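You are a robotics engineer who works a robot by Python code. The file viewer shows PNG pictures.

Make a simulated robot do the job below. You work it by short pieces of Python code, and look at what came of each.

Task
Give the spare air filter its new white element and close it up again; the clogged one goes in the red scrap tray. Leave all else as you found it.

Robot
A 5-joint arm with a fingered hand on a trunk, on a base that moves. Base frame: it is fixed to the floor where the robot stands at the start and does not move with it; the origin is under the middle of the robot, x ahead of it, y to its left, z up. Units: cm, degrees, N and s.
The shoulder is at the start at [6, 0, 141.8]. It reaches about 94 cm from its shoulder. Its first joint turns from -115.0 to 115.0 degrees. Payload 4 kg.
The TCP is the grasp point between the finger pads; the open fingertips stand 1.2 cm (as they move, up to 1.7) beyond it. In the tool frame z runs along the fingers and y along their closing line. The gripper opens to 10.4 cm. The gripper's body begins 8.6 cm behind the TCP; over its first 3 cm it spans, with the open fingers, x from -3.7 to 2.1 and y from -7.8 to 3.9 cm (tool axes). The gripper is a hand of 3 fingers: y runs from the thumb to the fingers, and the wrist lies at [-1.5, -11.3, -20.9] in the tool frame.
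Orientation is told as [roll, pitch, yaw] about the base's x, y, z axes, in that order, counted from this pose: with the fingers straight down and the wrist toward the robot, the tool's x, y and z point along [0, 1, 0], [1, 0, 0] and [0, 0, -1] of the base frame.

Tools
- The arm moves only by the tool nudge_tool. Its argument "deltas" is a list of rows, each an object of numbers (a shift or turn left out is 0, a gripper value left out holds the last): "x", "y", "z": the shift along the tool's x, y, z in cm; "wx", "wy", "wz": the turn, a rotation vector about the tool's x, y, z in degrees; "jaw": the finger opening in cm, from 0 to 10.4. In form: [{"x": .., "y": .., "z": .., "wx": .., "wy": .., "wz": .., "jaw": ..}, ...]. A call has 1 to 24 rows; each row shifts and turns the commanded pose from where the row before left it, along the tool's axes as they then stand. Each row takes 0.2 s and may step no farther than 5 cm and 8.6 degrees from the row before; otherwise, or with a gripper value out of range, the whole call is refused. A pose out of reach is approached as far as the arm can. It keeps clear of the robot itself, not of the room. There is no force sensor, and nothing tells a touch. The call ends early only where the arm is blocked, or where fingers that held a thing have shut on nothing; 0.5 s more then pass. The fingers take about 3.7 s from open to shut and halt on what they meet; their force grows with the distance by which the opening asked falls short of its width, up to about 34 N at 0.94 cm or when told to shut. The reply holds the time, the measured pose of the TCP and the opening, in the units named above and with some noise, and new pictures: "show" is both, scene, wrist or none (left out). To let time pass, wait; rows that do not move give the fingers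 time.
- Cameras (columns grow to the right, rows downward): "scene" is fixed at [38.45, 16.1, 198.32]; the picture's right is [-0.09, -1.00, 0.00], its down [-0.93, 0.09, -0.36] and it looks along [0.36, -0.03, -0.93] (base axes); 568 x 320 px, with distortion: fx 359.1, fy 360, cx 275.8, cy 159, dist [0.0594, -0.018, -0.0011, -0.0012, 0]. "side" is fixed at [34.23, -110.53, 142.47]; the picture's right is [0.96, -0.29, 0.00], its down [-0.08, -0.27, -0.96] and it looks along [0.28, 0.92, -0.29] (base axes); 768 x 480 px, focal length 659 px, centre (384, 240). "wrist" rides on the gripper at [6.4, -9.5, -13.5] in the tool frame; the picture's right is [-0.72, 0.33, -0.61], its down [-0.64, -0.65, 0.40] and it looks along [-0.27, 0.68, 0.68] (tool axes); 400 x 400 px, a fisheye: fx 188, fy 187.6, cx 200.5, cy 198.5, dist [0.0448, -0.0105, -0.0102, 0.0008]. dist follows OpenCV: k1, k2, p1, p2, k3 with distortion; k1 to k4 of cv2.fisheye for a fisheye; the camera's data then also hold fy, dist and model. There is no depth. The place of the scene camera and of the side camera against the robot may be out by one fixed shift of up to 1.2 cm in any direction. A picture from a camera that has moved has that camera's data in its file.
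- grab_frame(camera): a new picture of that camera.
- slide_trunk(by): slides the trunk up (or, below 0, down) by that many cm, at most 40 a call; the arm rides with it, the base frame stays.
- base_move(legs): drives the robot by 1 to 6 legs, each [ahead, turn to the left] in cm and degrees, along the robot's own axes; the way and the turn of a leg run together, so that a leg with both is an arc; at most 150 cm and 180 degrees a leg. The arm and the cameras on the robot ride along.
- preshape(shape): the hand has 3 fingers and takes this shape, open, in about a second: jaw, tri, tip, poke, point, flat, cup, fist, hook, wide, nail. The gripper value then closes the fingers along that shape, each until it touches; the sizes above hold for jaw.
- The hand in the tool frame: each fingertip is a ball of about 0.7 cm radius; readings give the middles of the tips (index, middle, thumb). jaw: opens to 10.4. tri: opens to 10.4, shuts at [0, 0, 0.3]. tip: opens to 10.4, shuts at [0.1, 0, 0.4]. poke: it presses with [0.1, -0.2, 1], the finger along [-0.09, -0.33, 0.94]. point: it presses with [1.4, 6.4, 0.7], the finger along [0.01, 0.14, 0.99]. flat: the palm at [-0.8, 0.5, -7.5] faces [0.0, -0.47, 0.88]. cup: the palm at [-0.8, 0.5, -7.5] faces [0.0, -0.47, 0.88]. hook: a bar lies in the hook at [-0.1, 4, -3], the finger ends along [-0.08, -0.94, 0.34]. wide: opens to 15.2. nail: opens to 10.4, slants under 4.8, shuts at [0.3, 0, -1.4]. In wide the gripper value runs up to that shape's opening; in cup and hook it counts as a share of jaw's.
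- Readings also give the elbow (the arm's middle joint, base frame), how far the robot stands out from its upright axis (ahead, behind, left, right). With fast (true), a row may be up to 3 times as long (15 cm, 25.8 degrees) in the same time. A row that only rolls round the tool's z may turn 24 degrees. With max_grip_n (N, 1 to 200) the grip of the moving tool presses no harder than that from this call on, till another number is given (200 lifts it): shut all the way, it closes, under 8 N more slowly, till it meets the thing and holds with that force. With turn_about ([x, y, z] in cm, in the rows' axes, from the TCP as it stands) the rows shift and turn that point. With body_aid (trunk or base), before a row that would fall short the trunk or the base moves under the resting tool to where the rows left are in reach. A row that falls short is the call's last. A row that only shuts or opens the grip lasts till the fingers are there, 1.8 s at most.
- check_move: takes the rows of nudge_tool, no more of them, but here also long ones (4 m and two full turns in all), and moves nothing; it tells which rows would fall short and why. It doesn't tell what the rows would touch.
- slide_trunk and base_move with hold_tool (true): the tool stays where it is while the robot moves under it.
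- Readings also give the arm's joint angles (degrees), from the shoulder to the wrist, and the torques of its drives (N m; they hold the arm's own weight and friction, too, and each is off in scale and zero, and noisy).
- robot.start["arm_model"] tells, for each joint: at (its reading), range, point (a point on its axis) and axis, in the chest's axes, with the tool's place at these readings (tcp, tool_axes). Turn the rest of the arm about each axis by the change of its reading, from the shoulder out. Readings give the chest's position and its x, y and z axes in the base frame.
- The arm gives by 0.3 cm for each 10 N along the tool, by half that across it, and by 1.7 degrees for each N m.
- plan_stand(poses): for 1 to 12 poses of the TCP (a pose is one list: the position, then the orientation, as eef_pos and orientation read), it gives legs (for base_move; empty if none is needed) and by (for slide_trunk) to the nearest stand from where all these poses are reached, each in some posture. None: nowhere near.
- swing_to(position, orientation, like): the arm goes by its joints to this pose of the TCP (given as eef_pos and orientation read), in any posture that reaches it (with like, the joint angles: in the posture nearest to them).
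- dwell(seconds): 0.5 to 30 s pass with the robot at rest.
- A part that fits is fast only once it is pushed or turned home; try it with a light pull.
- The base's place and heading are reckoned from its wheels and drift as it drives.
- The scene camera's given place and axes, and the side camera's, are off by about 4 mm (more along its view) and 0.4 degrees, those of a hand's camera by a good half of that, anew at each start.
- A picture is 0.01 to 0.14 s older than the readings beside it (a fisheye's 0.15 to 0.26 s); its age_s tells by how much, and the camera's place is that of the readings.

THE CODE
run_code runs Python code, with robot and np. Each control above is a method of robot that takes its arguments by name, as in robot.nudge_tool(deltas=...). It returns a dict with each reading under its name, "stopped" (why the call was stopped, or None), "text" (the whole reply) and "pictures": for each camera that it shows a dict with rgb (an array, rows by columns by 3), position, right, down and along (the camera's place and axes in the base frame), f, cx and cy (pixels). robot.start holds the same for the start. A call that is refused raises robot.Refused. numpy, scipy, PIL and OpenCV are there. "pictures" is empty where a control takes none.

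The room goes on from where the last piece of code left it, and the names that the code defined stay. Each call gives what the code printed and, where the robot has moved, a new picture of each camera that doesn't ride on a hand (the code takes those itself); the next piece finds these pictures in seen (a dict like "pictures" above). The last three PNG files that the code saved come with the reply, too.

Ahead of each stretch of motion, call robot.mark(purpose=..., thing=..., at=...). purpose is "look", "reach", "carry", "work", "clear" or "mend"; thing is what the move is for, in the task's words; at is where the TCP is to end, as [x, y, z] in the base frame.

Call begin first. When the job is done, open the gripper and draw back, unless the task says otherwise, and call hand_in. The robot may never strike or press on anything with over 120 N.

Request:
begin()

```text
The code runs in /workdir/runs/start0.
time_s: 0.0
eef_pos: [27.84, 18.37, 95.53]
orientation: [3.4, -28.1, 33.7]
opening: 10.38
shape: jaw
fingertips: [[0.55, 5.79, 0.3], [-1.06, 5.91, 0.34], [0.0, -5.91, 0.16]]
joint angles: [-36.7, 96.6, 0.0, 133.4, 0.0, -115.2, 3.3]
joint torques: [-0.37, -13.24, 0.47, 3.5, 0.15, -1.07, -0.23]
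elbow: [32.56, 19.84, 134.22]
trunk travel left (down, up): [-93.1, 5.9]
robot x, y, heading: [0.07, 0.07, 0.1]
stands out: [41.1, 28.6, 32.6, 32.6]
chest position: [-0.04, 0.03, 141.84]
chest axes: [[1.0, 0.0, 0.0], [0.0, 1.0, -0.0002], [0.0, 0.0002, 1.0]]
at 0 s; pictures: scene, side
```

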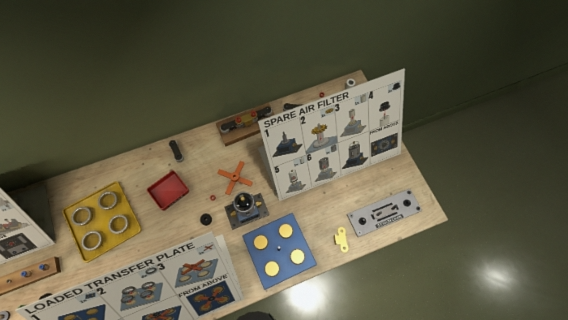

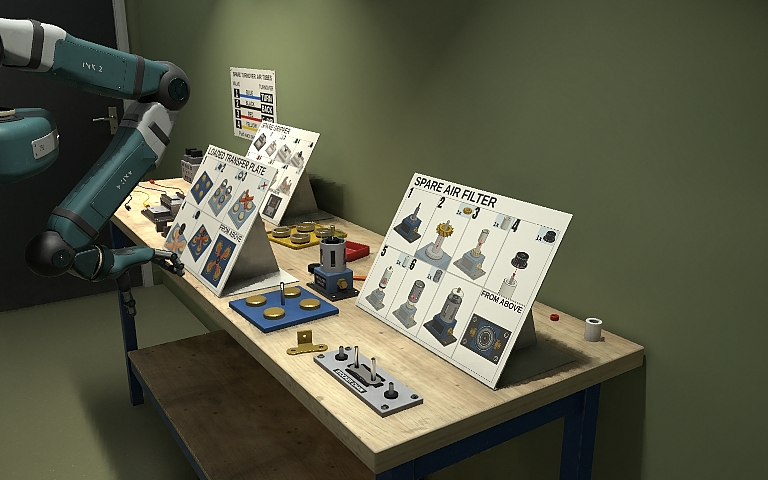

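```python
import cv2, json
from PIL import Image
print(robot.start.keys())
print(robot.start['arm_model'])
P=robot.start['pictures']
for k,v in P.items():
    print(k,{a:b for a,b in v.items() if a!='rgb'})
def crop(rgb,x0,y0,x1,y1,s,name):
    im=cv2.resize(np.ascontiguousarray(rgb[y0:y1,x0:x1]),None,fx=s,fy=s,interpolation=cv2.INTER_CUBIC)
    Image.fromarray(im).save(name)
crop(P['side']['rgb'],350,160,620,400,4,'a.png')
crop(P['scene']['rgb'],130,55,420,260,4,'b.png')
w=robot.grab_frame(camera='wrist')
print(w['text'])
crop(w['pictures']['wrist']['rgb'],0,0,400,400,2,'c.png')
```

```text
dict_keys(['stopped', 'text', 'time_s', 'eef_pos', 'orientation', 'opening', 'shape', 'fingertips', 'joint angles', 'joint torques', 'elbow', 'trunk travel left (down, up)', 'robot x, y, heading', 'stands out', 'chest position', 'chest axes', 'pictures', 'arm_model'])
{'at': [-36.73, 96.57, 0.0, 133.37, 0.0, -115.17, 3.31], 'range': [[-112.0, 112.0], [-18.0, 155.0], [0.0, 0.0], [2.0, 147.0], [0.0, 0.0], [-115.0, 115.0], [-172.0, 172.0]], 'point': [[6.0, -0.02, -9.99], [6.0, -0.02, 0.01], [14.1, 6.03, -1.16], [32.68, 19.88, -7.59], [27.64, 16.13, -17.75], [12.85, 5.1, -33.27], [17.95, 8.9, -36.21]], 'axis': [[0.0, 0.0002, -1.0], [-0.598, 0.8015, 0.0001], [0.0, 0.0, 0.0], [-0.598, 0.8015, 0.0001], [0.0, 0.0, 0.0], [-0.598, 0.8015, 0.0001], [0.7278, 0.543, -0.4189]], 'slides': [False, False, False, False, False, False, False], 'tcp': [27.8, 18.39, -46.25], 'tool_axes': [[-0.5776, 0.8146, 0.0526], [0.7333, 0.4895, 0.4719], [0.3587, 0.3111, -0.8801]]}
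scene {'position': array([ 38.45,  16.1 , 198.32]), 'right': array([-0.0939, -0.9956,  0.    ]), 'down': array([-0.9294,  0.0877, -0.3585]), 'along': array([ 0.3569, -0.0337, -0.9335]), 'f': 359.1, 'cx': 275.8, 'cy': 159.0, 'fy': 360.0, 'dist': array([ 0.0594, -0.018 , -0.0011, -0.0012,  0.    ]), 'model': 'radial', 'age_s': 0.089}
wrist {'position': array([ 12.15,  14.81, 103.25]), 'right': array([ 0.436 , -0.6173,  0.6548]), 'down': array([ 0.036 , -0.715 , -0.6981]), 'along': array([ 0.8992,  0.328 , -0.2895]), 'f': 188.0, 'cx': 200.5, 'cy': 198.5, 'fy': 187.6, 'dist': array([ 0.0448, -0.0105, -0.0102,  0.0008]), 'model': 'fisheye', 'age_s': 0.167}
side {'position': array([  34.23, -110.53,  142.47]), 'right': array([ 0.956 , -0.2935,  0.    ]), 'down': array([-0.0842, -0.2744, -0.9579]), 'along': array([ 0.2811,  0.9157, -0.2871]), 'f': 659.4, 'cx': 384.0, 'cy': 240.0, 'age_s': 0.106}
taken
at 0 s; pictures: a.png, b.png, c.png
```

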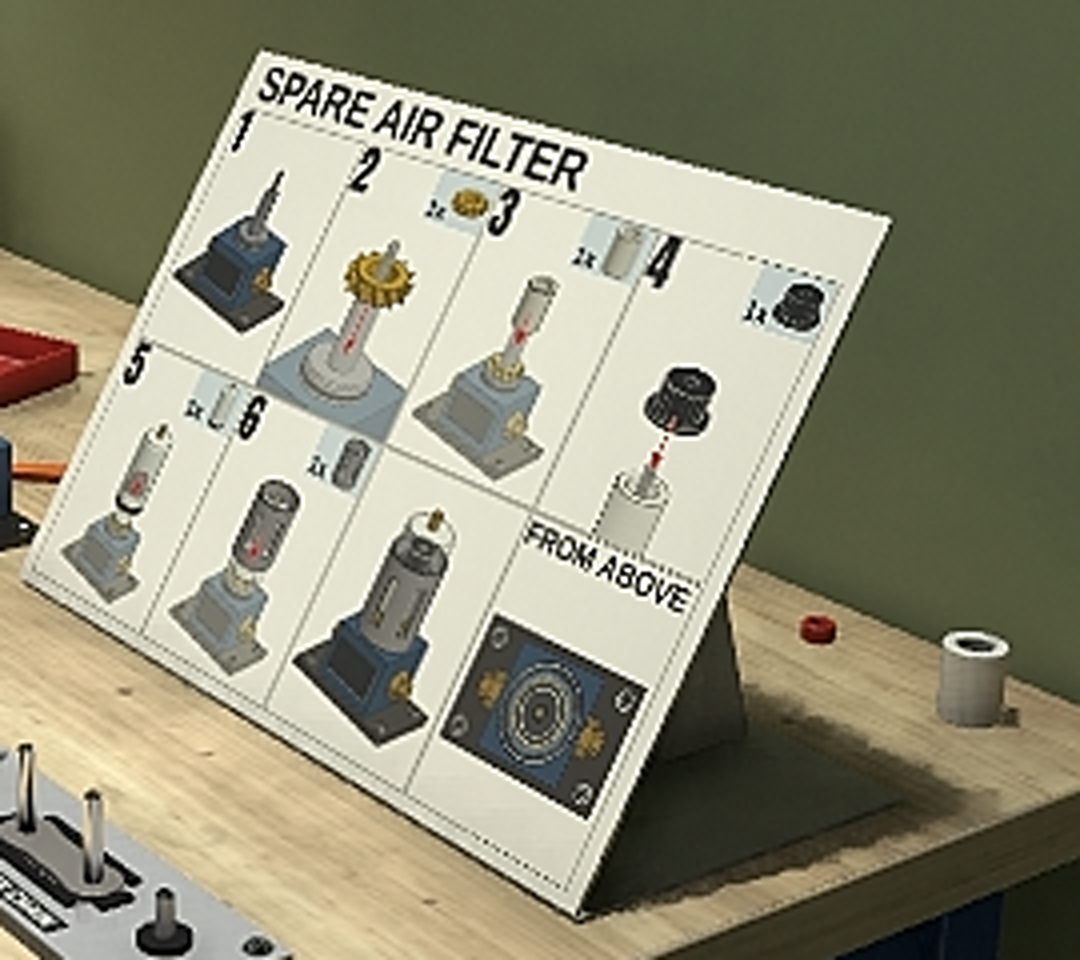

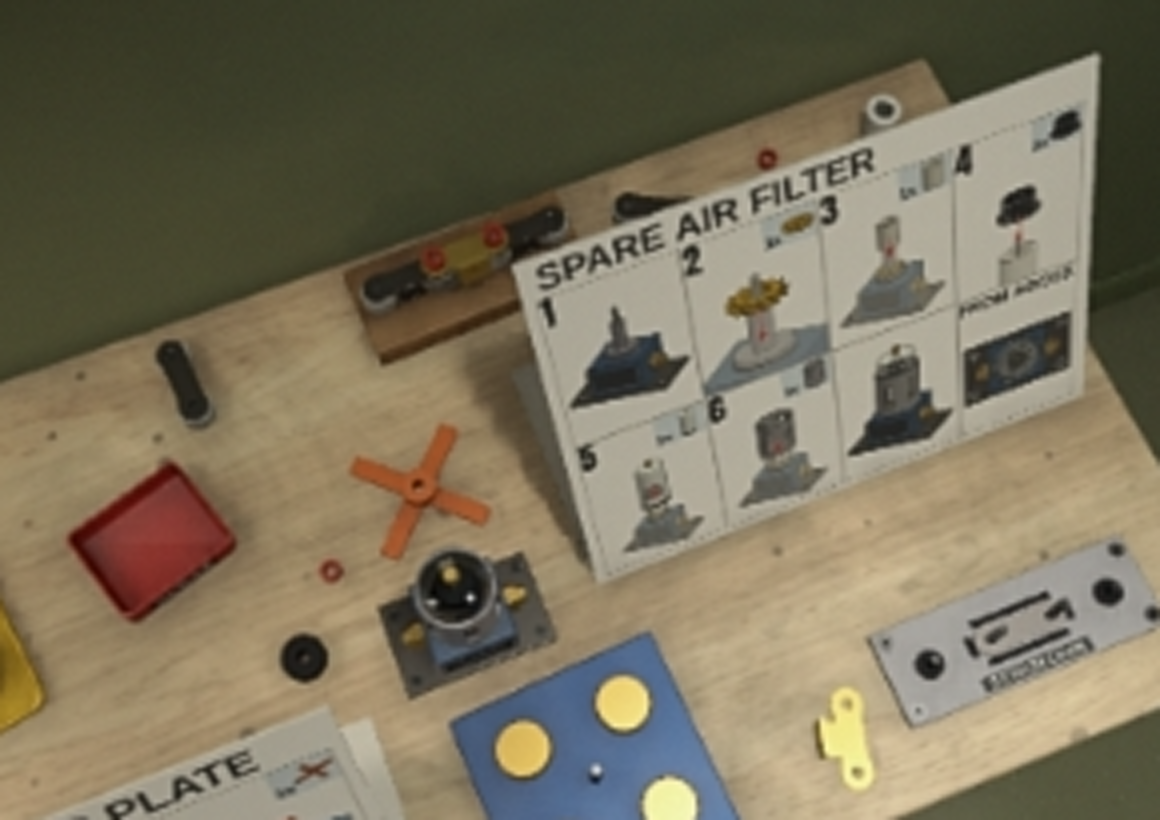

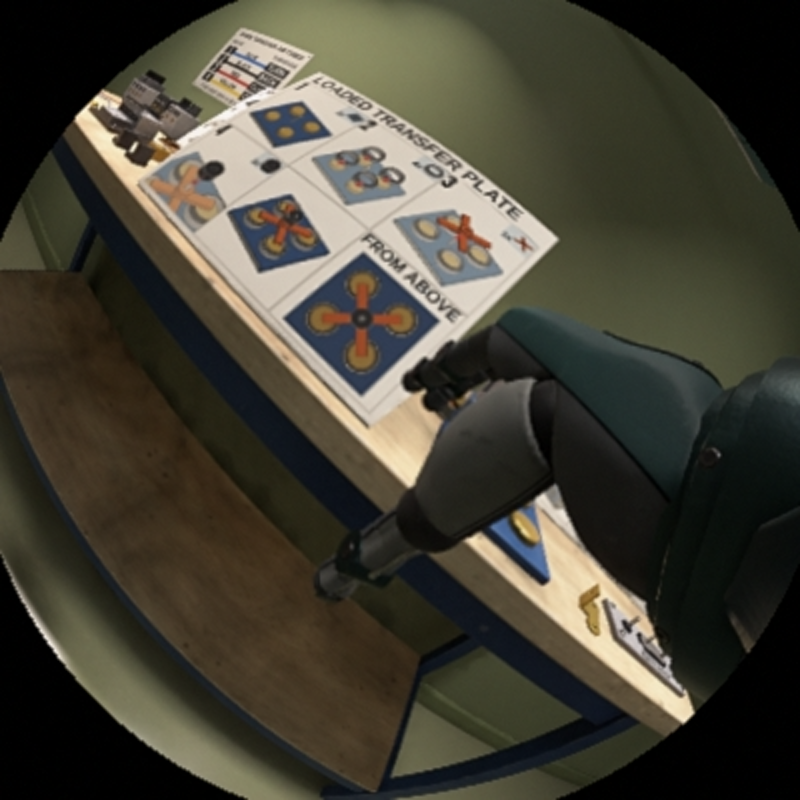

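```python
def avg(cam,n=8):
    ims=[];
    for i in range(n):
        p=robot.grab_frame(camera=cam)['pictures'][cam]; ims.append(p['rgb'].astype(float))
    p=dict(p); p['rgb']=np.clip(np.mean(ims,0),0,255).astype(np.uint8); p['f32']=np.mean(ims,0); return p
S0=avg('side',12); C0=avg('scene',12)
crop(S0['rgb'],295,215,385,315,10,'a.png')
crop(C0['rgb'],210,175,285,240,13,'b.png')
# rectify board
src=np.float32([[415.5,172.5],[573,214],[495,389],[355,305]])
dst=np.float32([[0,0],[1400,0],[1400,1000],[0,1000]])
H=cv2.getPerspectiveTransform(src,dst)
Image.fromarray(cv2.warpPerspective(S0['rgb'],H,(1400,1000),flags=cv2.INTER_CUBIC)).save('c.png')
```

```text
at 0 s; pictures: a.png, b.png, c.png
```

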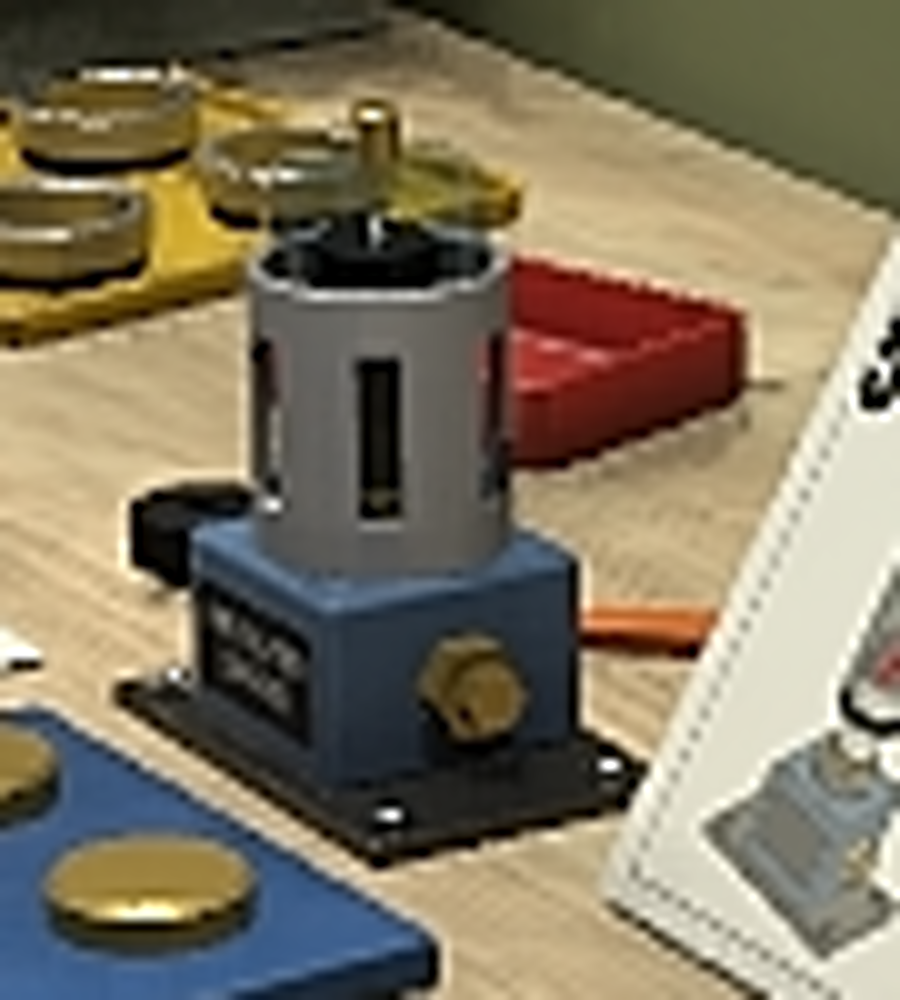

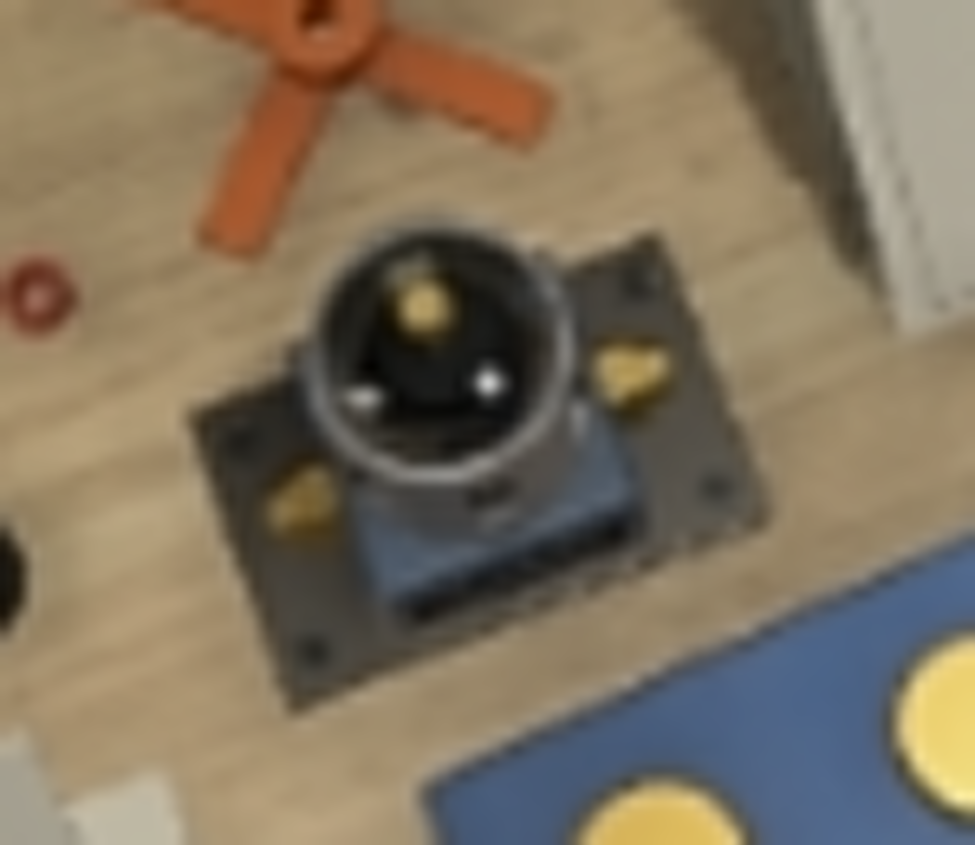

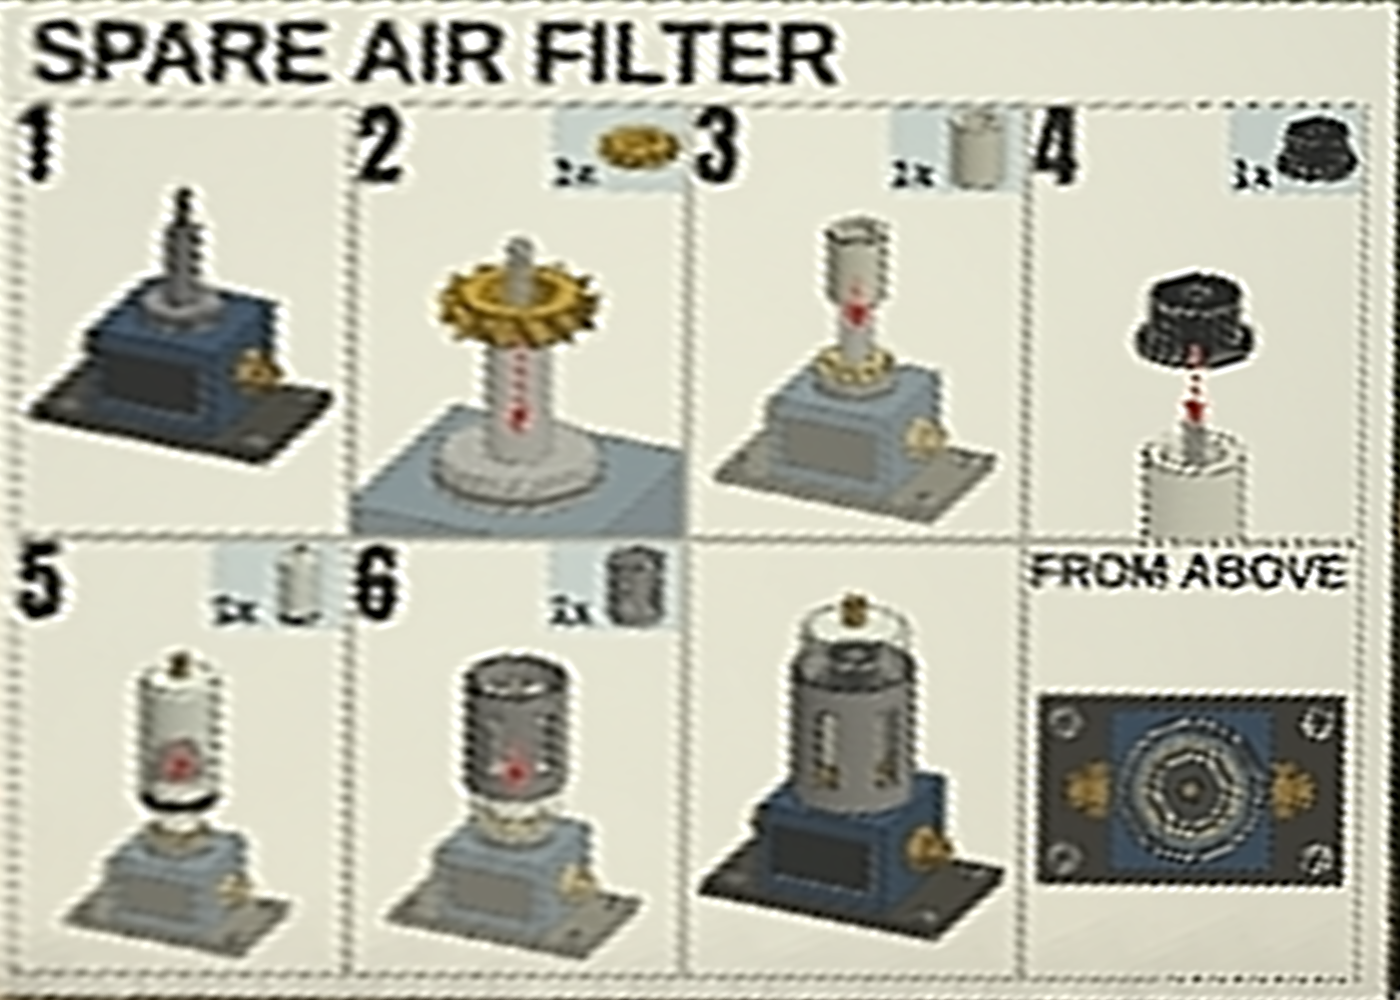

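```python
def Kmat(p): return np.array([[p['f'],0,p['cx']],[0,p.get('fy',p['f']),p['cy']],[0,0,1.]])
def Rcam(p): return np.array([p['right'],p['down'],p['along']],float)
def ray(p,u,v):
    K=Kmat(p); pt=np.array([[[u,v]]],float)
    if p.get('model')=='fisheye': n=cv2.fisheye.undistortPoints(pt,K,np.array(p['dist'],float))[0,0]
    elif 'dist' in p: n=cv2.undistortPoints(pt,K,np.array(p['dist'],float))[0,0]
    else: n=np.array([(u-p['cx'])/p['f'],(v-p['cy'])/p['f']])
    d=Rcam(p).T@np.array([n[0],n[1],1]); return np.array(p['position'],float),d/np.linalg.norm(d)
def proj(p,X):
    X=np.atleast_2d(np.array(X,float)); c=(X-np.array(p['position']))@Rcam(p).T; K=Kmat(p)
    if p.get('model')=='fisheye':
        r=np.hypot(c[:,0],c[:,1]); th=np.arctan2(r,c[:,2]); k=p['dist']
        td=th*(1+k[0]*th**2+k[1]*th**4+k[2]*th**6+k[3]*th**8)
        return np.c_[K[0,0]*td*c[:,0]/r+K[0,2],K[1,1]*td*c[:,1]/r+K[1,2]]
    return cv2.projectPoints(c.reshape(-1,1,3),np.zeros(3),np.zeros(3),K,np.array(p.get('dist',np.zeros(5)),float))[0].reshape(-1,2)
def tri(*obs):
    A=np.zeros((3,3));b=np.zeros(3);rs=[]
    for p,(u,v) in obs:
        o,d=ray(p,u,v);M=np.eye(3)-np.outer(d,d);A+=M;b+=M@o;rs.append((o,M))
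    X=np.linalg.solve(A,b); return X.round(2),[round(float(np.linalg.norm(M@(X-o))),2) for o,M in rs]
def onz(p,u,v,z):
    o,d=ray(p,u,v); return (o+d*(z-o[2])/d[2]).round(2)
def cp(x,y,x0,y0,s): return (x0+(x+.5)/s-.5,y0+(y+.5)/s-.5)
print('nipple',tri((S0,cp(376,108,295,215,10)),(C0,cp(423,305,210,175,13))))
print('plate near R',tri((S0,cp(378,845,295,215,10)),(C0,cp(775,515,210,175,13))))
print('plate near L',tri((S0,cp(115,685,295,215,10)),(C0,cp(293,712,210,175,13))))
print('plate far R',tri((S0,cp(665,770,295,215,10)),(C0,cp(655,232,210,175,13))))
print('new elem top',tri((S0,cp(976,643,350,160,4)),(C0,cp(884,108,130,55,4))))
print('red nut',tri((S0,cp(818,624,350,160,4)),(C0,cp(767,158,130,55,4))))
print('table corner far',tri((S0,(645,348)),(C0,cp(925,60,130,55,4))))
print('table corner near',tri((S0,(377,455)),(C0,(448,220))))
print('board TL',tri((S0,(415.5,172.5)),(C0,cp(515,264,130,55,4))))
print('board TR',tri((S0,(573,214)),(C0,cp(1098,55,130,55,4))))
print('board BR',tri((S0,(495,389)),(C0,cp(1083,397,130,55,4))))
print('board BL',tri((S0,(355,305)),(C0,cp(600,582,130,55,4))))
print('board2 TR',tri((S0,(277,169)),(C0,(212,232))))
print('board2 BR',tri((S0,(219,296)),(C0,(236,301))))
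crop(S0['rgb'],140,120,400,360,4,'a.png')
crop(C0['rgb'],0,100,330,320,4,'b.png')
crop(S0['rgb'],520,280,660,390,8,'c.png')
```

```text
nipple (array([ 63.71,  22.76, 105.01]), [0.17, 0.17])
plate near R (array([61.84, 15.91, 90.91]), [0.13, 0.13])
plate near L (array([58.39, 27.27, 90.82]), [0.13, 0.13])
plate far R (array([68.76, 18.17, 91.  ]), [0.2, 0.2])
new elem top (array([103.66, -15.41,  93.84]), [0.14, 0.14])
red nut (array([101.59,  -5.55,  90.96]), [0.09, 0.09])
table corner far (array([110.8 , -21.08,  89.85]), [0.02, 0.02])
table corner near (array([ 55.61, -37.56,  89.73]), [0.05, 0.05])
board TL (array([ 80.25,  16.61, 116.68]), [0.16, 0.16])
board TR (array([ 92.08, -23.32, 116.68]), [0.04, 0.04])
board BR (array([ 77.67, -27.8 ,  90.66]), [0.07, 0.07])
board BL (array([65.88, 12.33, 90.51]), [0.2, 0.2])
board2 TR (array([ 53.38,  29.11, 116.62]), [0.16, 0.16])
board2 BR (array([39.  , 27.18, 89.94]), [0.18, 0.18])
at 0 s; pictures: a.png, b.png, c.png
```

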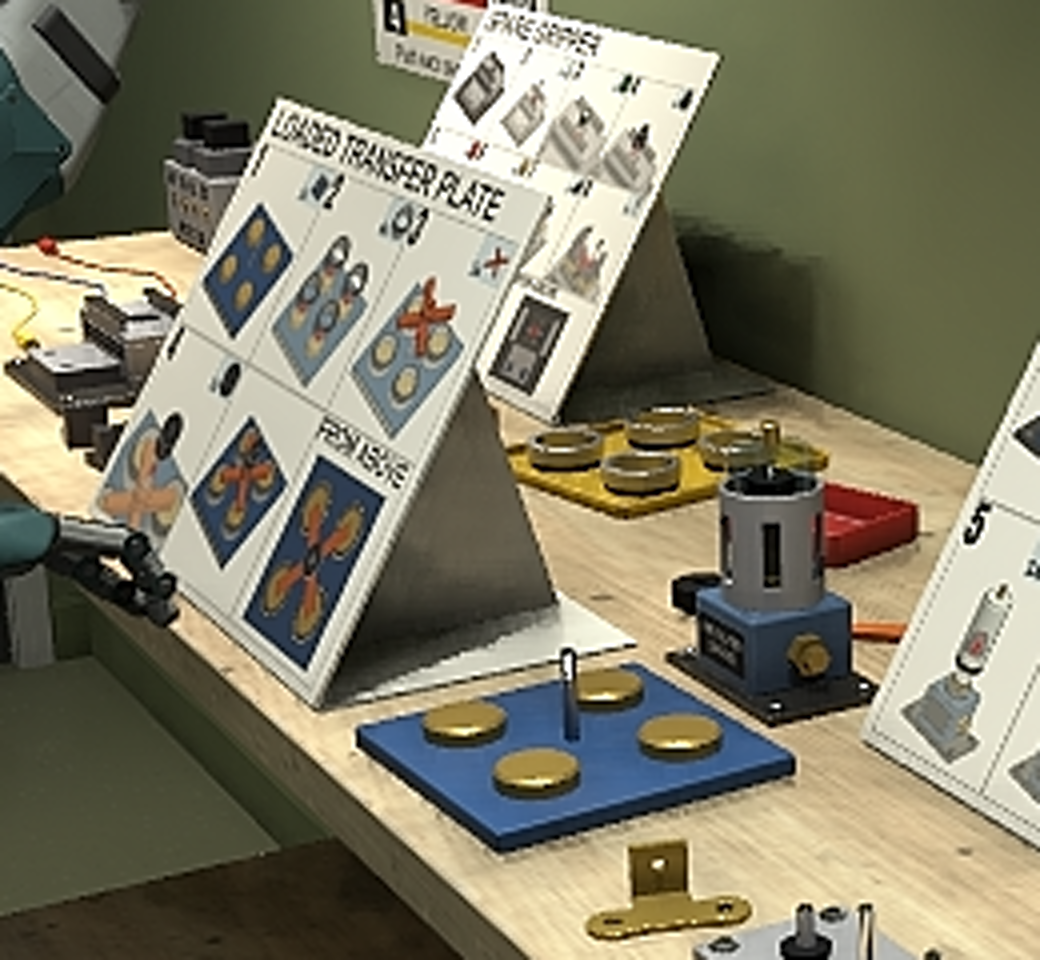

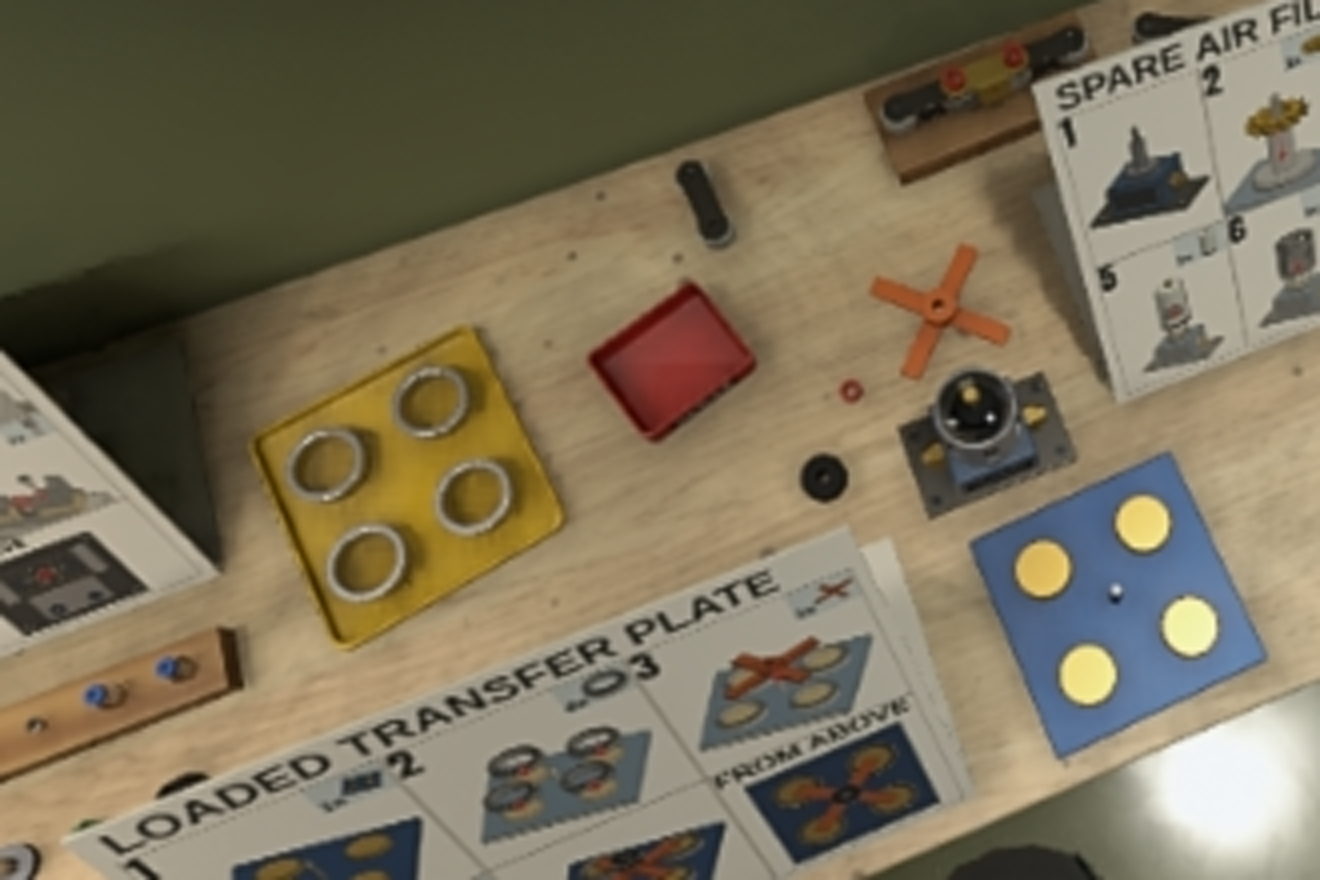

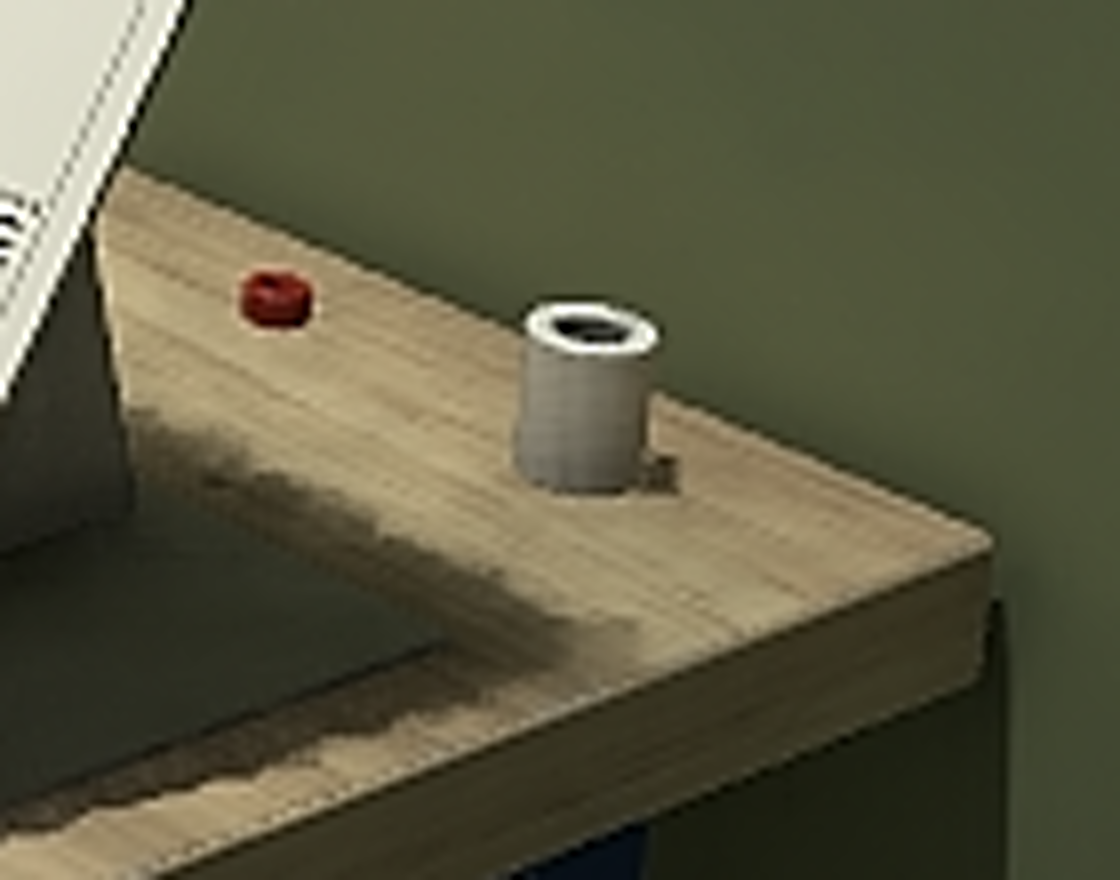

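```python
from scipy.spatial.transform import Rotation as Rot
from scipy.optimize import least_squares
print({k:v for k,v in w.items() if k!='pictures'})
A_B=np.radians(16.5); nB=np.array([np.cos(A_B),np.sin(A_B),0]); tB=np.array([-np.sin(A_B),np.cos(A_B),0])
def B2W(n,t,z=0): return n*nB+t*tB+np.array([0,0,z])
def W2B(X): X=np.array(X,float); return np.array([X[:2]@nB[:2],X[:2]@tB[:2]]+([X[2]] if len(X)>2 else [])).round(2)
def topmap(p,z,n0,n1,t0,t1,s,name):
    ns=np.arange(n1,n0,-1/s); ts=np.arange(t1,t0,-1/s)
    T,N=np.meshgrid(ts,ns); X=N[...,None]*nB+T[...,None]*tB+np.array([0,0,z])
    uv=proj(p,X.reshape(-1,3)).reshape(*N.shape,2).astype(np.float32)
    im=cv2.remap(p['rgb'],uv[...,0],uv[...,1],cv2.INTER_CUBIC)
    for n in range(int(np.ceil(n0/10))*10,int(n1),10):
        y=int((n1-n)*s); cv2.line(im,(0,y),(im.shape[1],y),(0,255,255),1); cv2.putText(im,str(n),(2,y-2),0,.5,(255,255,255))
    for t in range(int(np.ceil(t0/10))*10,int(t1),10):
        x=int((t1-t)*s); cv2.line(im,(x,0),(x,im.shape[0]),(0,255,255),1); cv2.putText(im,str(t),(x+2,12),0,.5,(255,255,255))
    Image.fromarray(im).save(name)
topmap(C0,90,35,108,-60,50,12,'a.png')
R0=np.array([[0,1,0],[1,0,0],[0,0,-1.]]).T
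def o2R(o): return Rot.from_euler('xyz',o,degrees=True).as_matrix()@R0
def R2o(R): return Rot.from_matrix(R@R0.T).as_euler('xyz',degrees=True)
st=robot.start; Rs=o2R(st['orientation']); print(Rs.T)
tips=np.array(st['eef_pos'])+np.array(st['fingertips'])@Rs.T
def over(p,pts,x0,y0,x1,y1,s,name,col=(255,0,0),rad=2):
    im=cv2.resize(np.ascontiguousarray(p['rgb'][y0:y1,x0:x1]),None,fx=s,fy=s,interpolation=cv2.INTER_CUBIC)
    if len(pts):
      for u,v in proj(p,pts): cv2.circle(im,(int(round((u-x0+.5)*s-.5)),int(round((v-y0+.5)*s-.5))),rad,col,-1)
    if name: Image.fromarray(im).save(name)
    return im
wr=np.array(st['eef_pos'])+Rs@np.array([-1.5,-11.3,-20.9])
over(S0,np.vstack([tips,wr,P['wrist']['position']]),10,200,210,330,6,'b.png')
W0=avg('wrist',8)
over(W0,np.vstack([tips,[53.38,29.11,116.62],[55.61,-37.56,89.73]]),0,0,400,400,3,'c.png')
```

```text
{'stopped': None, 'text': 'taken', 'taken': ''}
[[-0.57710762  0.81499071  0.05231575]
 [ 0.73388908  0.48944318  0.47101188]
 [ 0.35826472  0.3102185  -0.88057417]]
at 0 s; pictures: a.png, b.png, c.png
```

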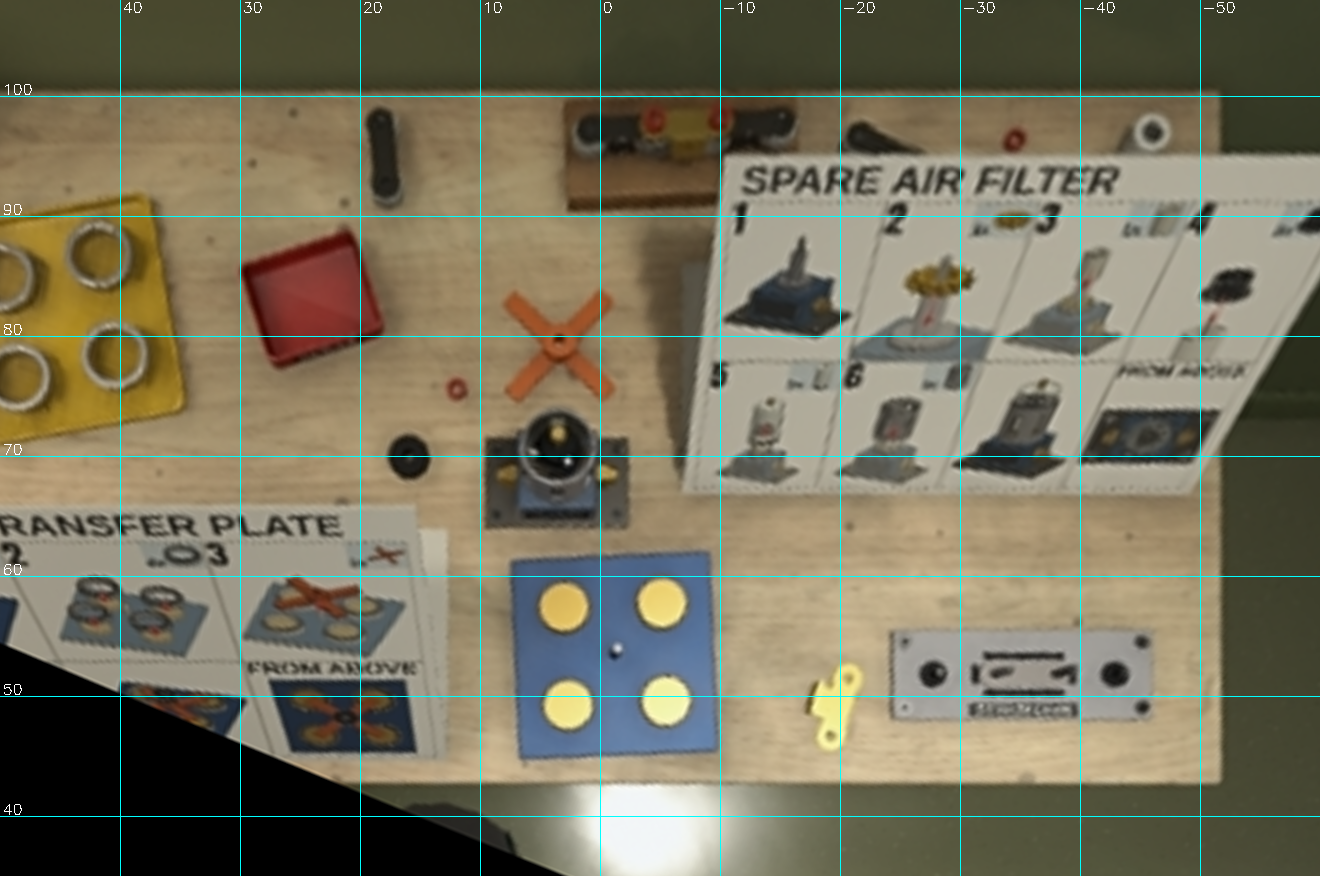

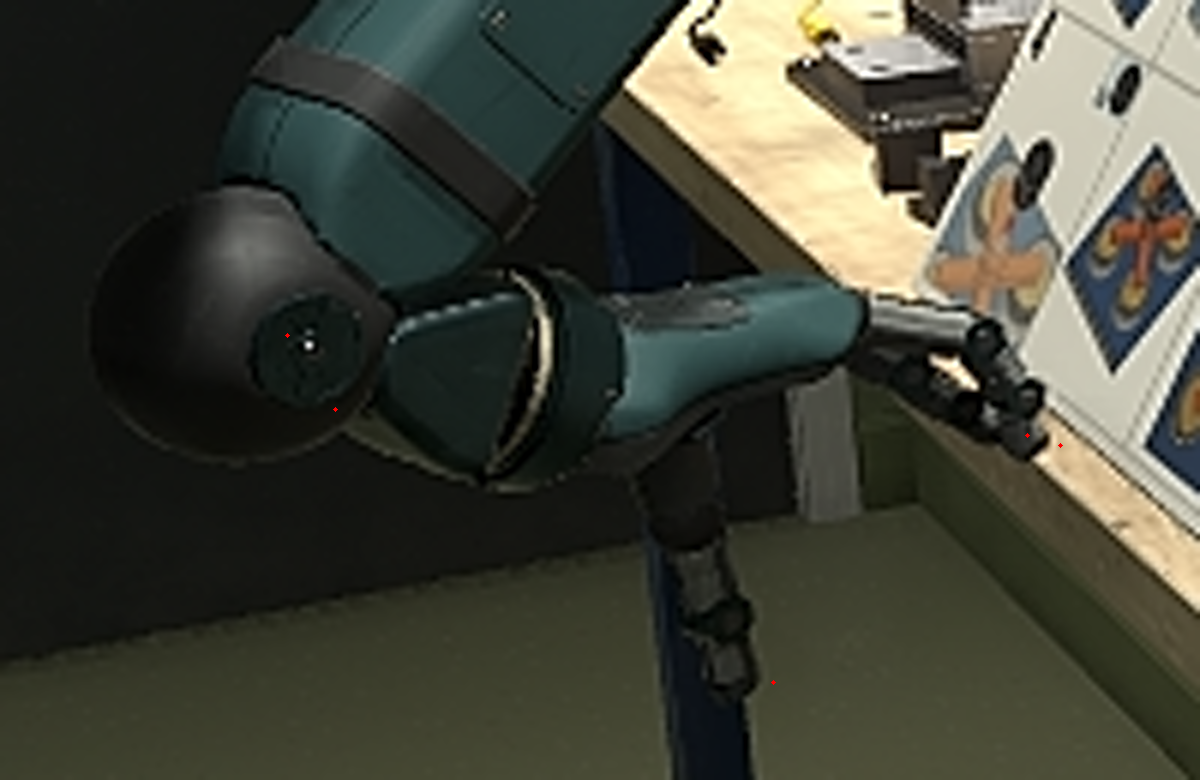

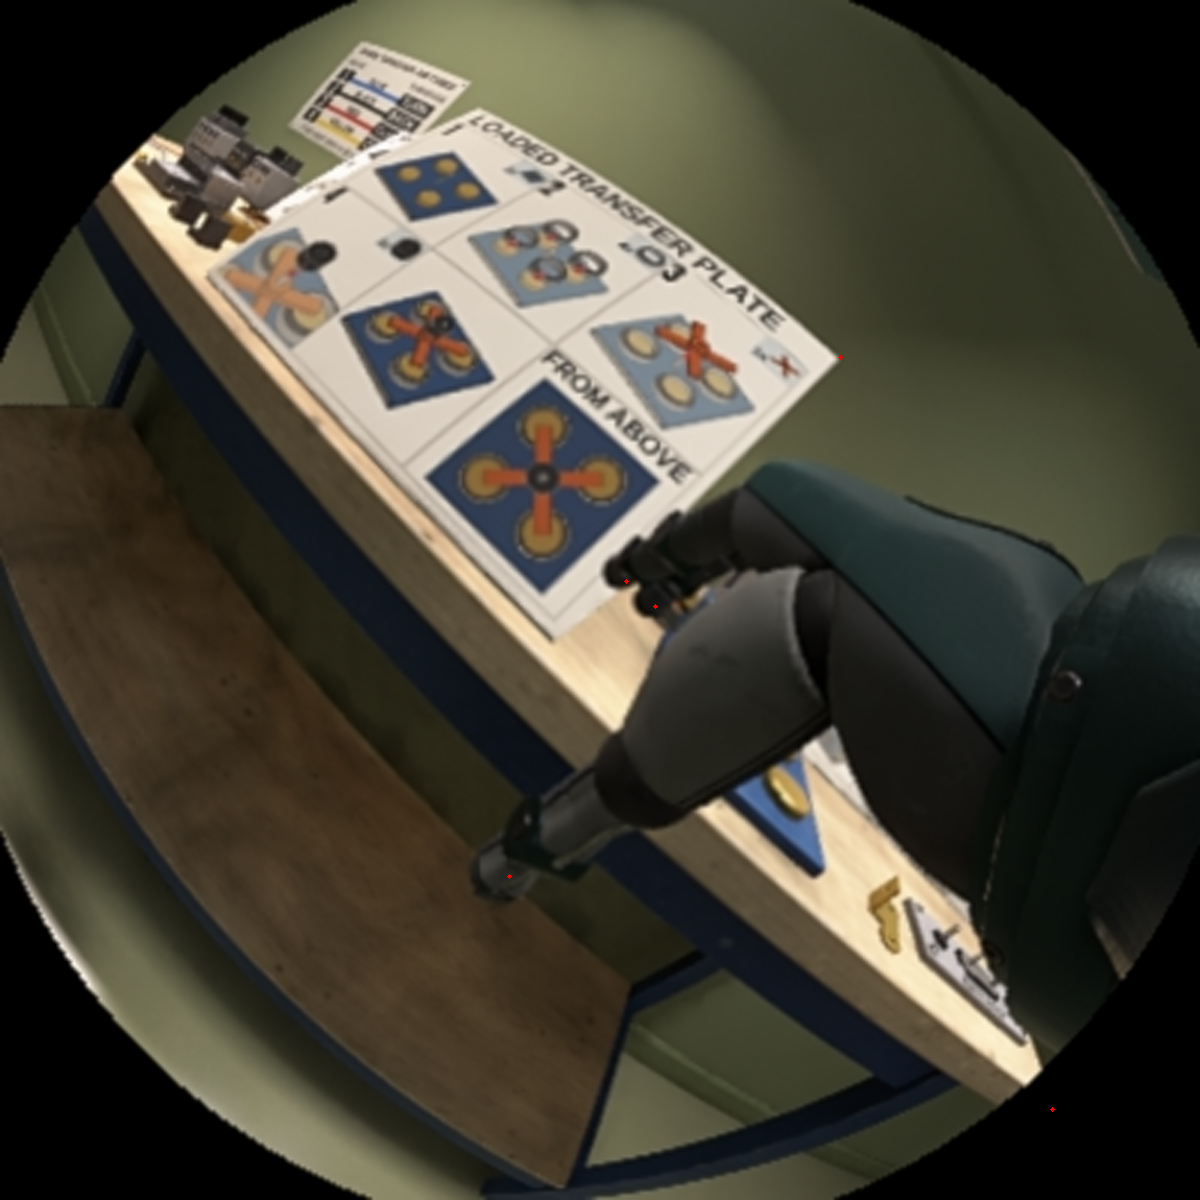

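```python
AM=robot.start['arm_model']
q0=np.array(AM['at']); PT=np.array(AM['point']); AX=np.array(AM['axis']); 
def fk_chest(q):
    R=np.eye(3); t=np.zeros(3); pts={}
    for i in [0,1,3,5,6]:
        pts[i]=R@PT[i]+t
        Ri=Rot.from_rotvec(AX[i]/np.linalg.norm(AX[i])*np.radians(q[i]-q0[i])).as_matrix()
        t=R@(PT[i]-Ri@PT[i])+t; R=R@Ri
    return R@np.array(AM['tcp'])+t, R@np.array(AM['tool_axes']).T, pts
Rt=np.array(AM['tool_axes'])
print('roll axis tool',Rt@AX[6],'wrist tool',Rt@(PT[5]-AM['tcp']),'pitch axis tool',Rt@AX[5])
def ik_down(pc,qi=(0,80,60,0,0),pitch=0):
    def f(x):
        q=[x[0],x[1],0,x[2],0,x[3],x[4]]; p,R,_=fk_chest(q)
        az=np.radians(-x[0]); zd=np.array([-np.sin(np.radians(pitch))*np.cos(az),-np.sin(np.radians(pitch))*np.sin(az),-np.cos(np.radians(pitch))])
        return np.r_[p-pc,50*(R[:,2]-zd)]
    r=least_squares(f,qi,bounds=([-112,-18,2,-115,-172],[112,155,147,115,172]))
    x=r.x; q=np.array([x[0],x[1],0,x[2],0,x[3],x[4]]); return q,np.linalg.norm(r.fun)
q,e=ik_down(np.array([60,0,-42.])); print(q.round(2),e,R2o(fk_chest(q)[1]))
print('shelf far-left front corner',tri((S0,(128,352)),(W0,cp(118,408,0,0,3))))
for z in (20,25,30,35): print(z,W2B(onz(S0,128,352,z)),W2B(onz(S0,226,478,z)),W2B(onz(W0,*cp(480,1185,0,0,3),z)),W2B(onz(W0,*cp(100,850,0,0,3),z)))
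SH=B2W(1.3,0)
def pose(n,t,z,az): return list(B2W(n,t,z)+SH)+[0,0,az+16.5]
print(robot.plan_stand(poses=[pose(82.5,23.5,93,32)])['text'])
print(robot.plan_stand(poses=[pose(95,-44.2,92.5,60)])['text'])
print(robot.plan_stand(poses=[pose(82.5,23.5,93,32),pose(67.5,3.7,98,22)])['text'])
crop(S0['rgb'],0,0,260,330,3,'a.png')
```

```text
roll axis tool [-8.3620000e-05  6.0181533e-01  7.9866305e-01] wrist tool [ -1.508166 -11.343028 -20.920782] pitch axis tool [ 0.99831196 -0.04613196  0.03475604]
[ 1.5900e+00  6.1630e+01  0.0000e+00  1.0641e+02  0.0000e+00 -2.5050e+01
 -1.0000e-02] 0.0006227461218595049 [ 1.61343538e-03 -2.95007789e-05 -1.58000141e+00]
shelf far-left front corner (array([19.48, 43.99, 79.58]), [7.23, 7.23])
20 [ 50.21 149.01  20.  ] [54.2  47.69 20.  ] [ 44.83 -31.58  20.  ] [42.92 38.47 20.  ]
25 [ 48.22 138.2   25.  ] [52.05 41.03 25.  ] [ 43.09 -29.04  25.  ] [41.3 36.8 25. ]
30 [ 46.22 127.39  30.  ] [49.89 34.35 30.  ] [ 41.35 -26.5   30.  ] [39.67 35.14 30.  ]
35 [ 44.23 116.59  35.  ] [47.74 27.68 35.  ] [ 39.61 -23.96  35.  ] [38.05 33.47 35.  ]
legs: None
by: None
legs: [[0.0, -33.7], [108.17, 0.0], [0.0, 33.7]]
by: 0.0
legs: None
by: None
at 0 s; pictures: scene, side, a.png
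```

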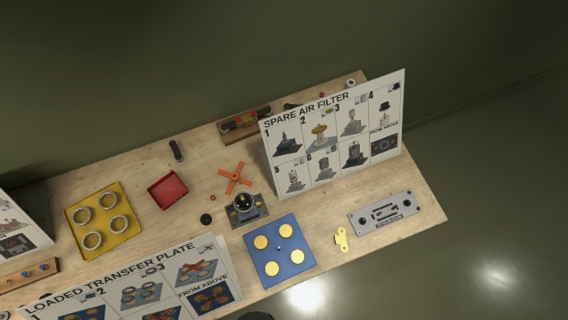

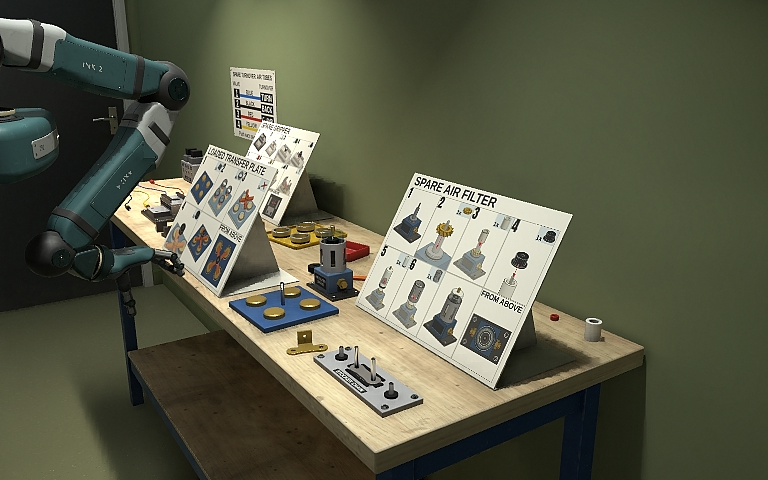

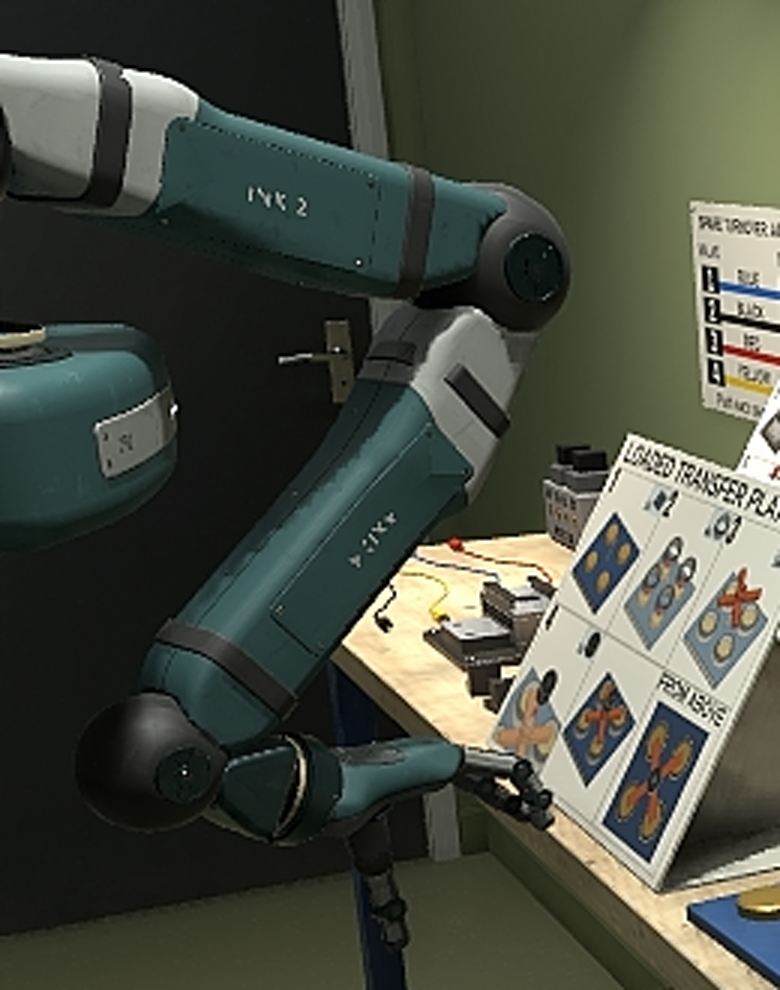

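```python
def legs_end(legs,x=0,y=0,h=0):
    h=np.radians(h)
    for d,a in legs:
        a=np.radians(a)
        if abs(a)<1e-6: x+=d*np.cos(h); y+=d*np.sin(h)
        else: r=d/a; x+=r*(np.sin(h+a)-np.sin(h)); y-=r*(np.cos(h+a)-np.cos(h))
        h+=a
    return x,y,np.degrees(h)
for az in (10,15,20,24,27,30):
    r=robot.plan_stand(poses=[pose(82.5,23.5,94,az)])
    if r['legs'] is not None:
        e=legs_end(r['legs']); print(az,r['legs'],r['by'],W2B(e[:2]),e[2]-16.5)
    else: print(az,None)
for n in (70,75,80,85,88,91,94,97):
    r=robot.plan_stand(poses=[pose(n,0,100,0)])
    if r['legs'] is not None:
        e=legs_end(r['legs']); print(n,r['legs'],r['by'],W2B(e[:2]),e[2]-16.5)
    else: print(n,None)
```

```text
10 [[0.0, 63.4], [16.77, 0.0], [0.0, -63.4]] -20.0 [11.46 12.24] -16.5
15 [[0.0, 45.0], [21.21, 0.0], [0.0, -60.0]] -10.0 [18.64 10.12] -31.499999999999996
20 [[0.0, 26.6], [16.77, 0.0], [0.0, -41.6]] -20.0 [16.51  2.94] -31.5
24 [[15.0, 0.0]] -20.0 [14.38 -4.26] -16.5
27 [[0.0, -26.6], [16.77, 0.0], [0.0, 26.6]] -20.0 [ 12.24 -11.46] -16.5
30 None
70 [] -10.0 [0. 0.] -16.5
75 [[7.5, 0.0], [0.0, 15.0]] 0.0 [ 7.19 -2.13] -1.5000000000000018
80 [[0.0, 26.6], [16.77, 0.0], [0.0, -41.6]] 0.0 [16.51  2.94] -31.5
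85 [[0.0, 26.6], [16.77, 0.0], [0.0, -41.6]] -10.0 [16.51  2.94] -31.5
88 [[0.0, 26.6], [16.77, 0.0], [0.0, -41.6]] -20.0 [16.51  2.94] -31.5
91 [[0.0, 26.6], [16.77, 0.0], [0.0, -41.6]] -20.0 [16.51  2.94] -31.5
94 [[0.0, 26.6], [16.77, 0.0], [0.0, -41.6]] -20.0 [16.51  2.94] -31.5
97 [[0.0, 26.6], [16.77, 0.0], [0.0, -41.6]] -20.0 [16.51  2.94] -31.5
at 0 s; pictures: scene, side
```

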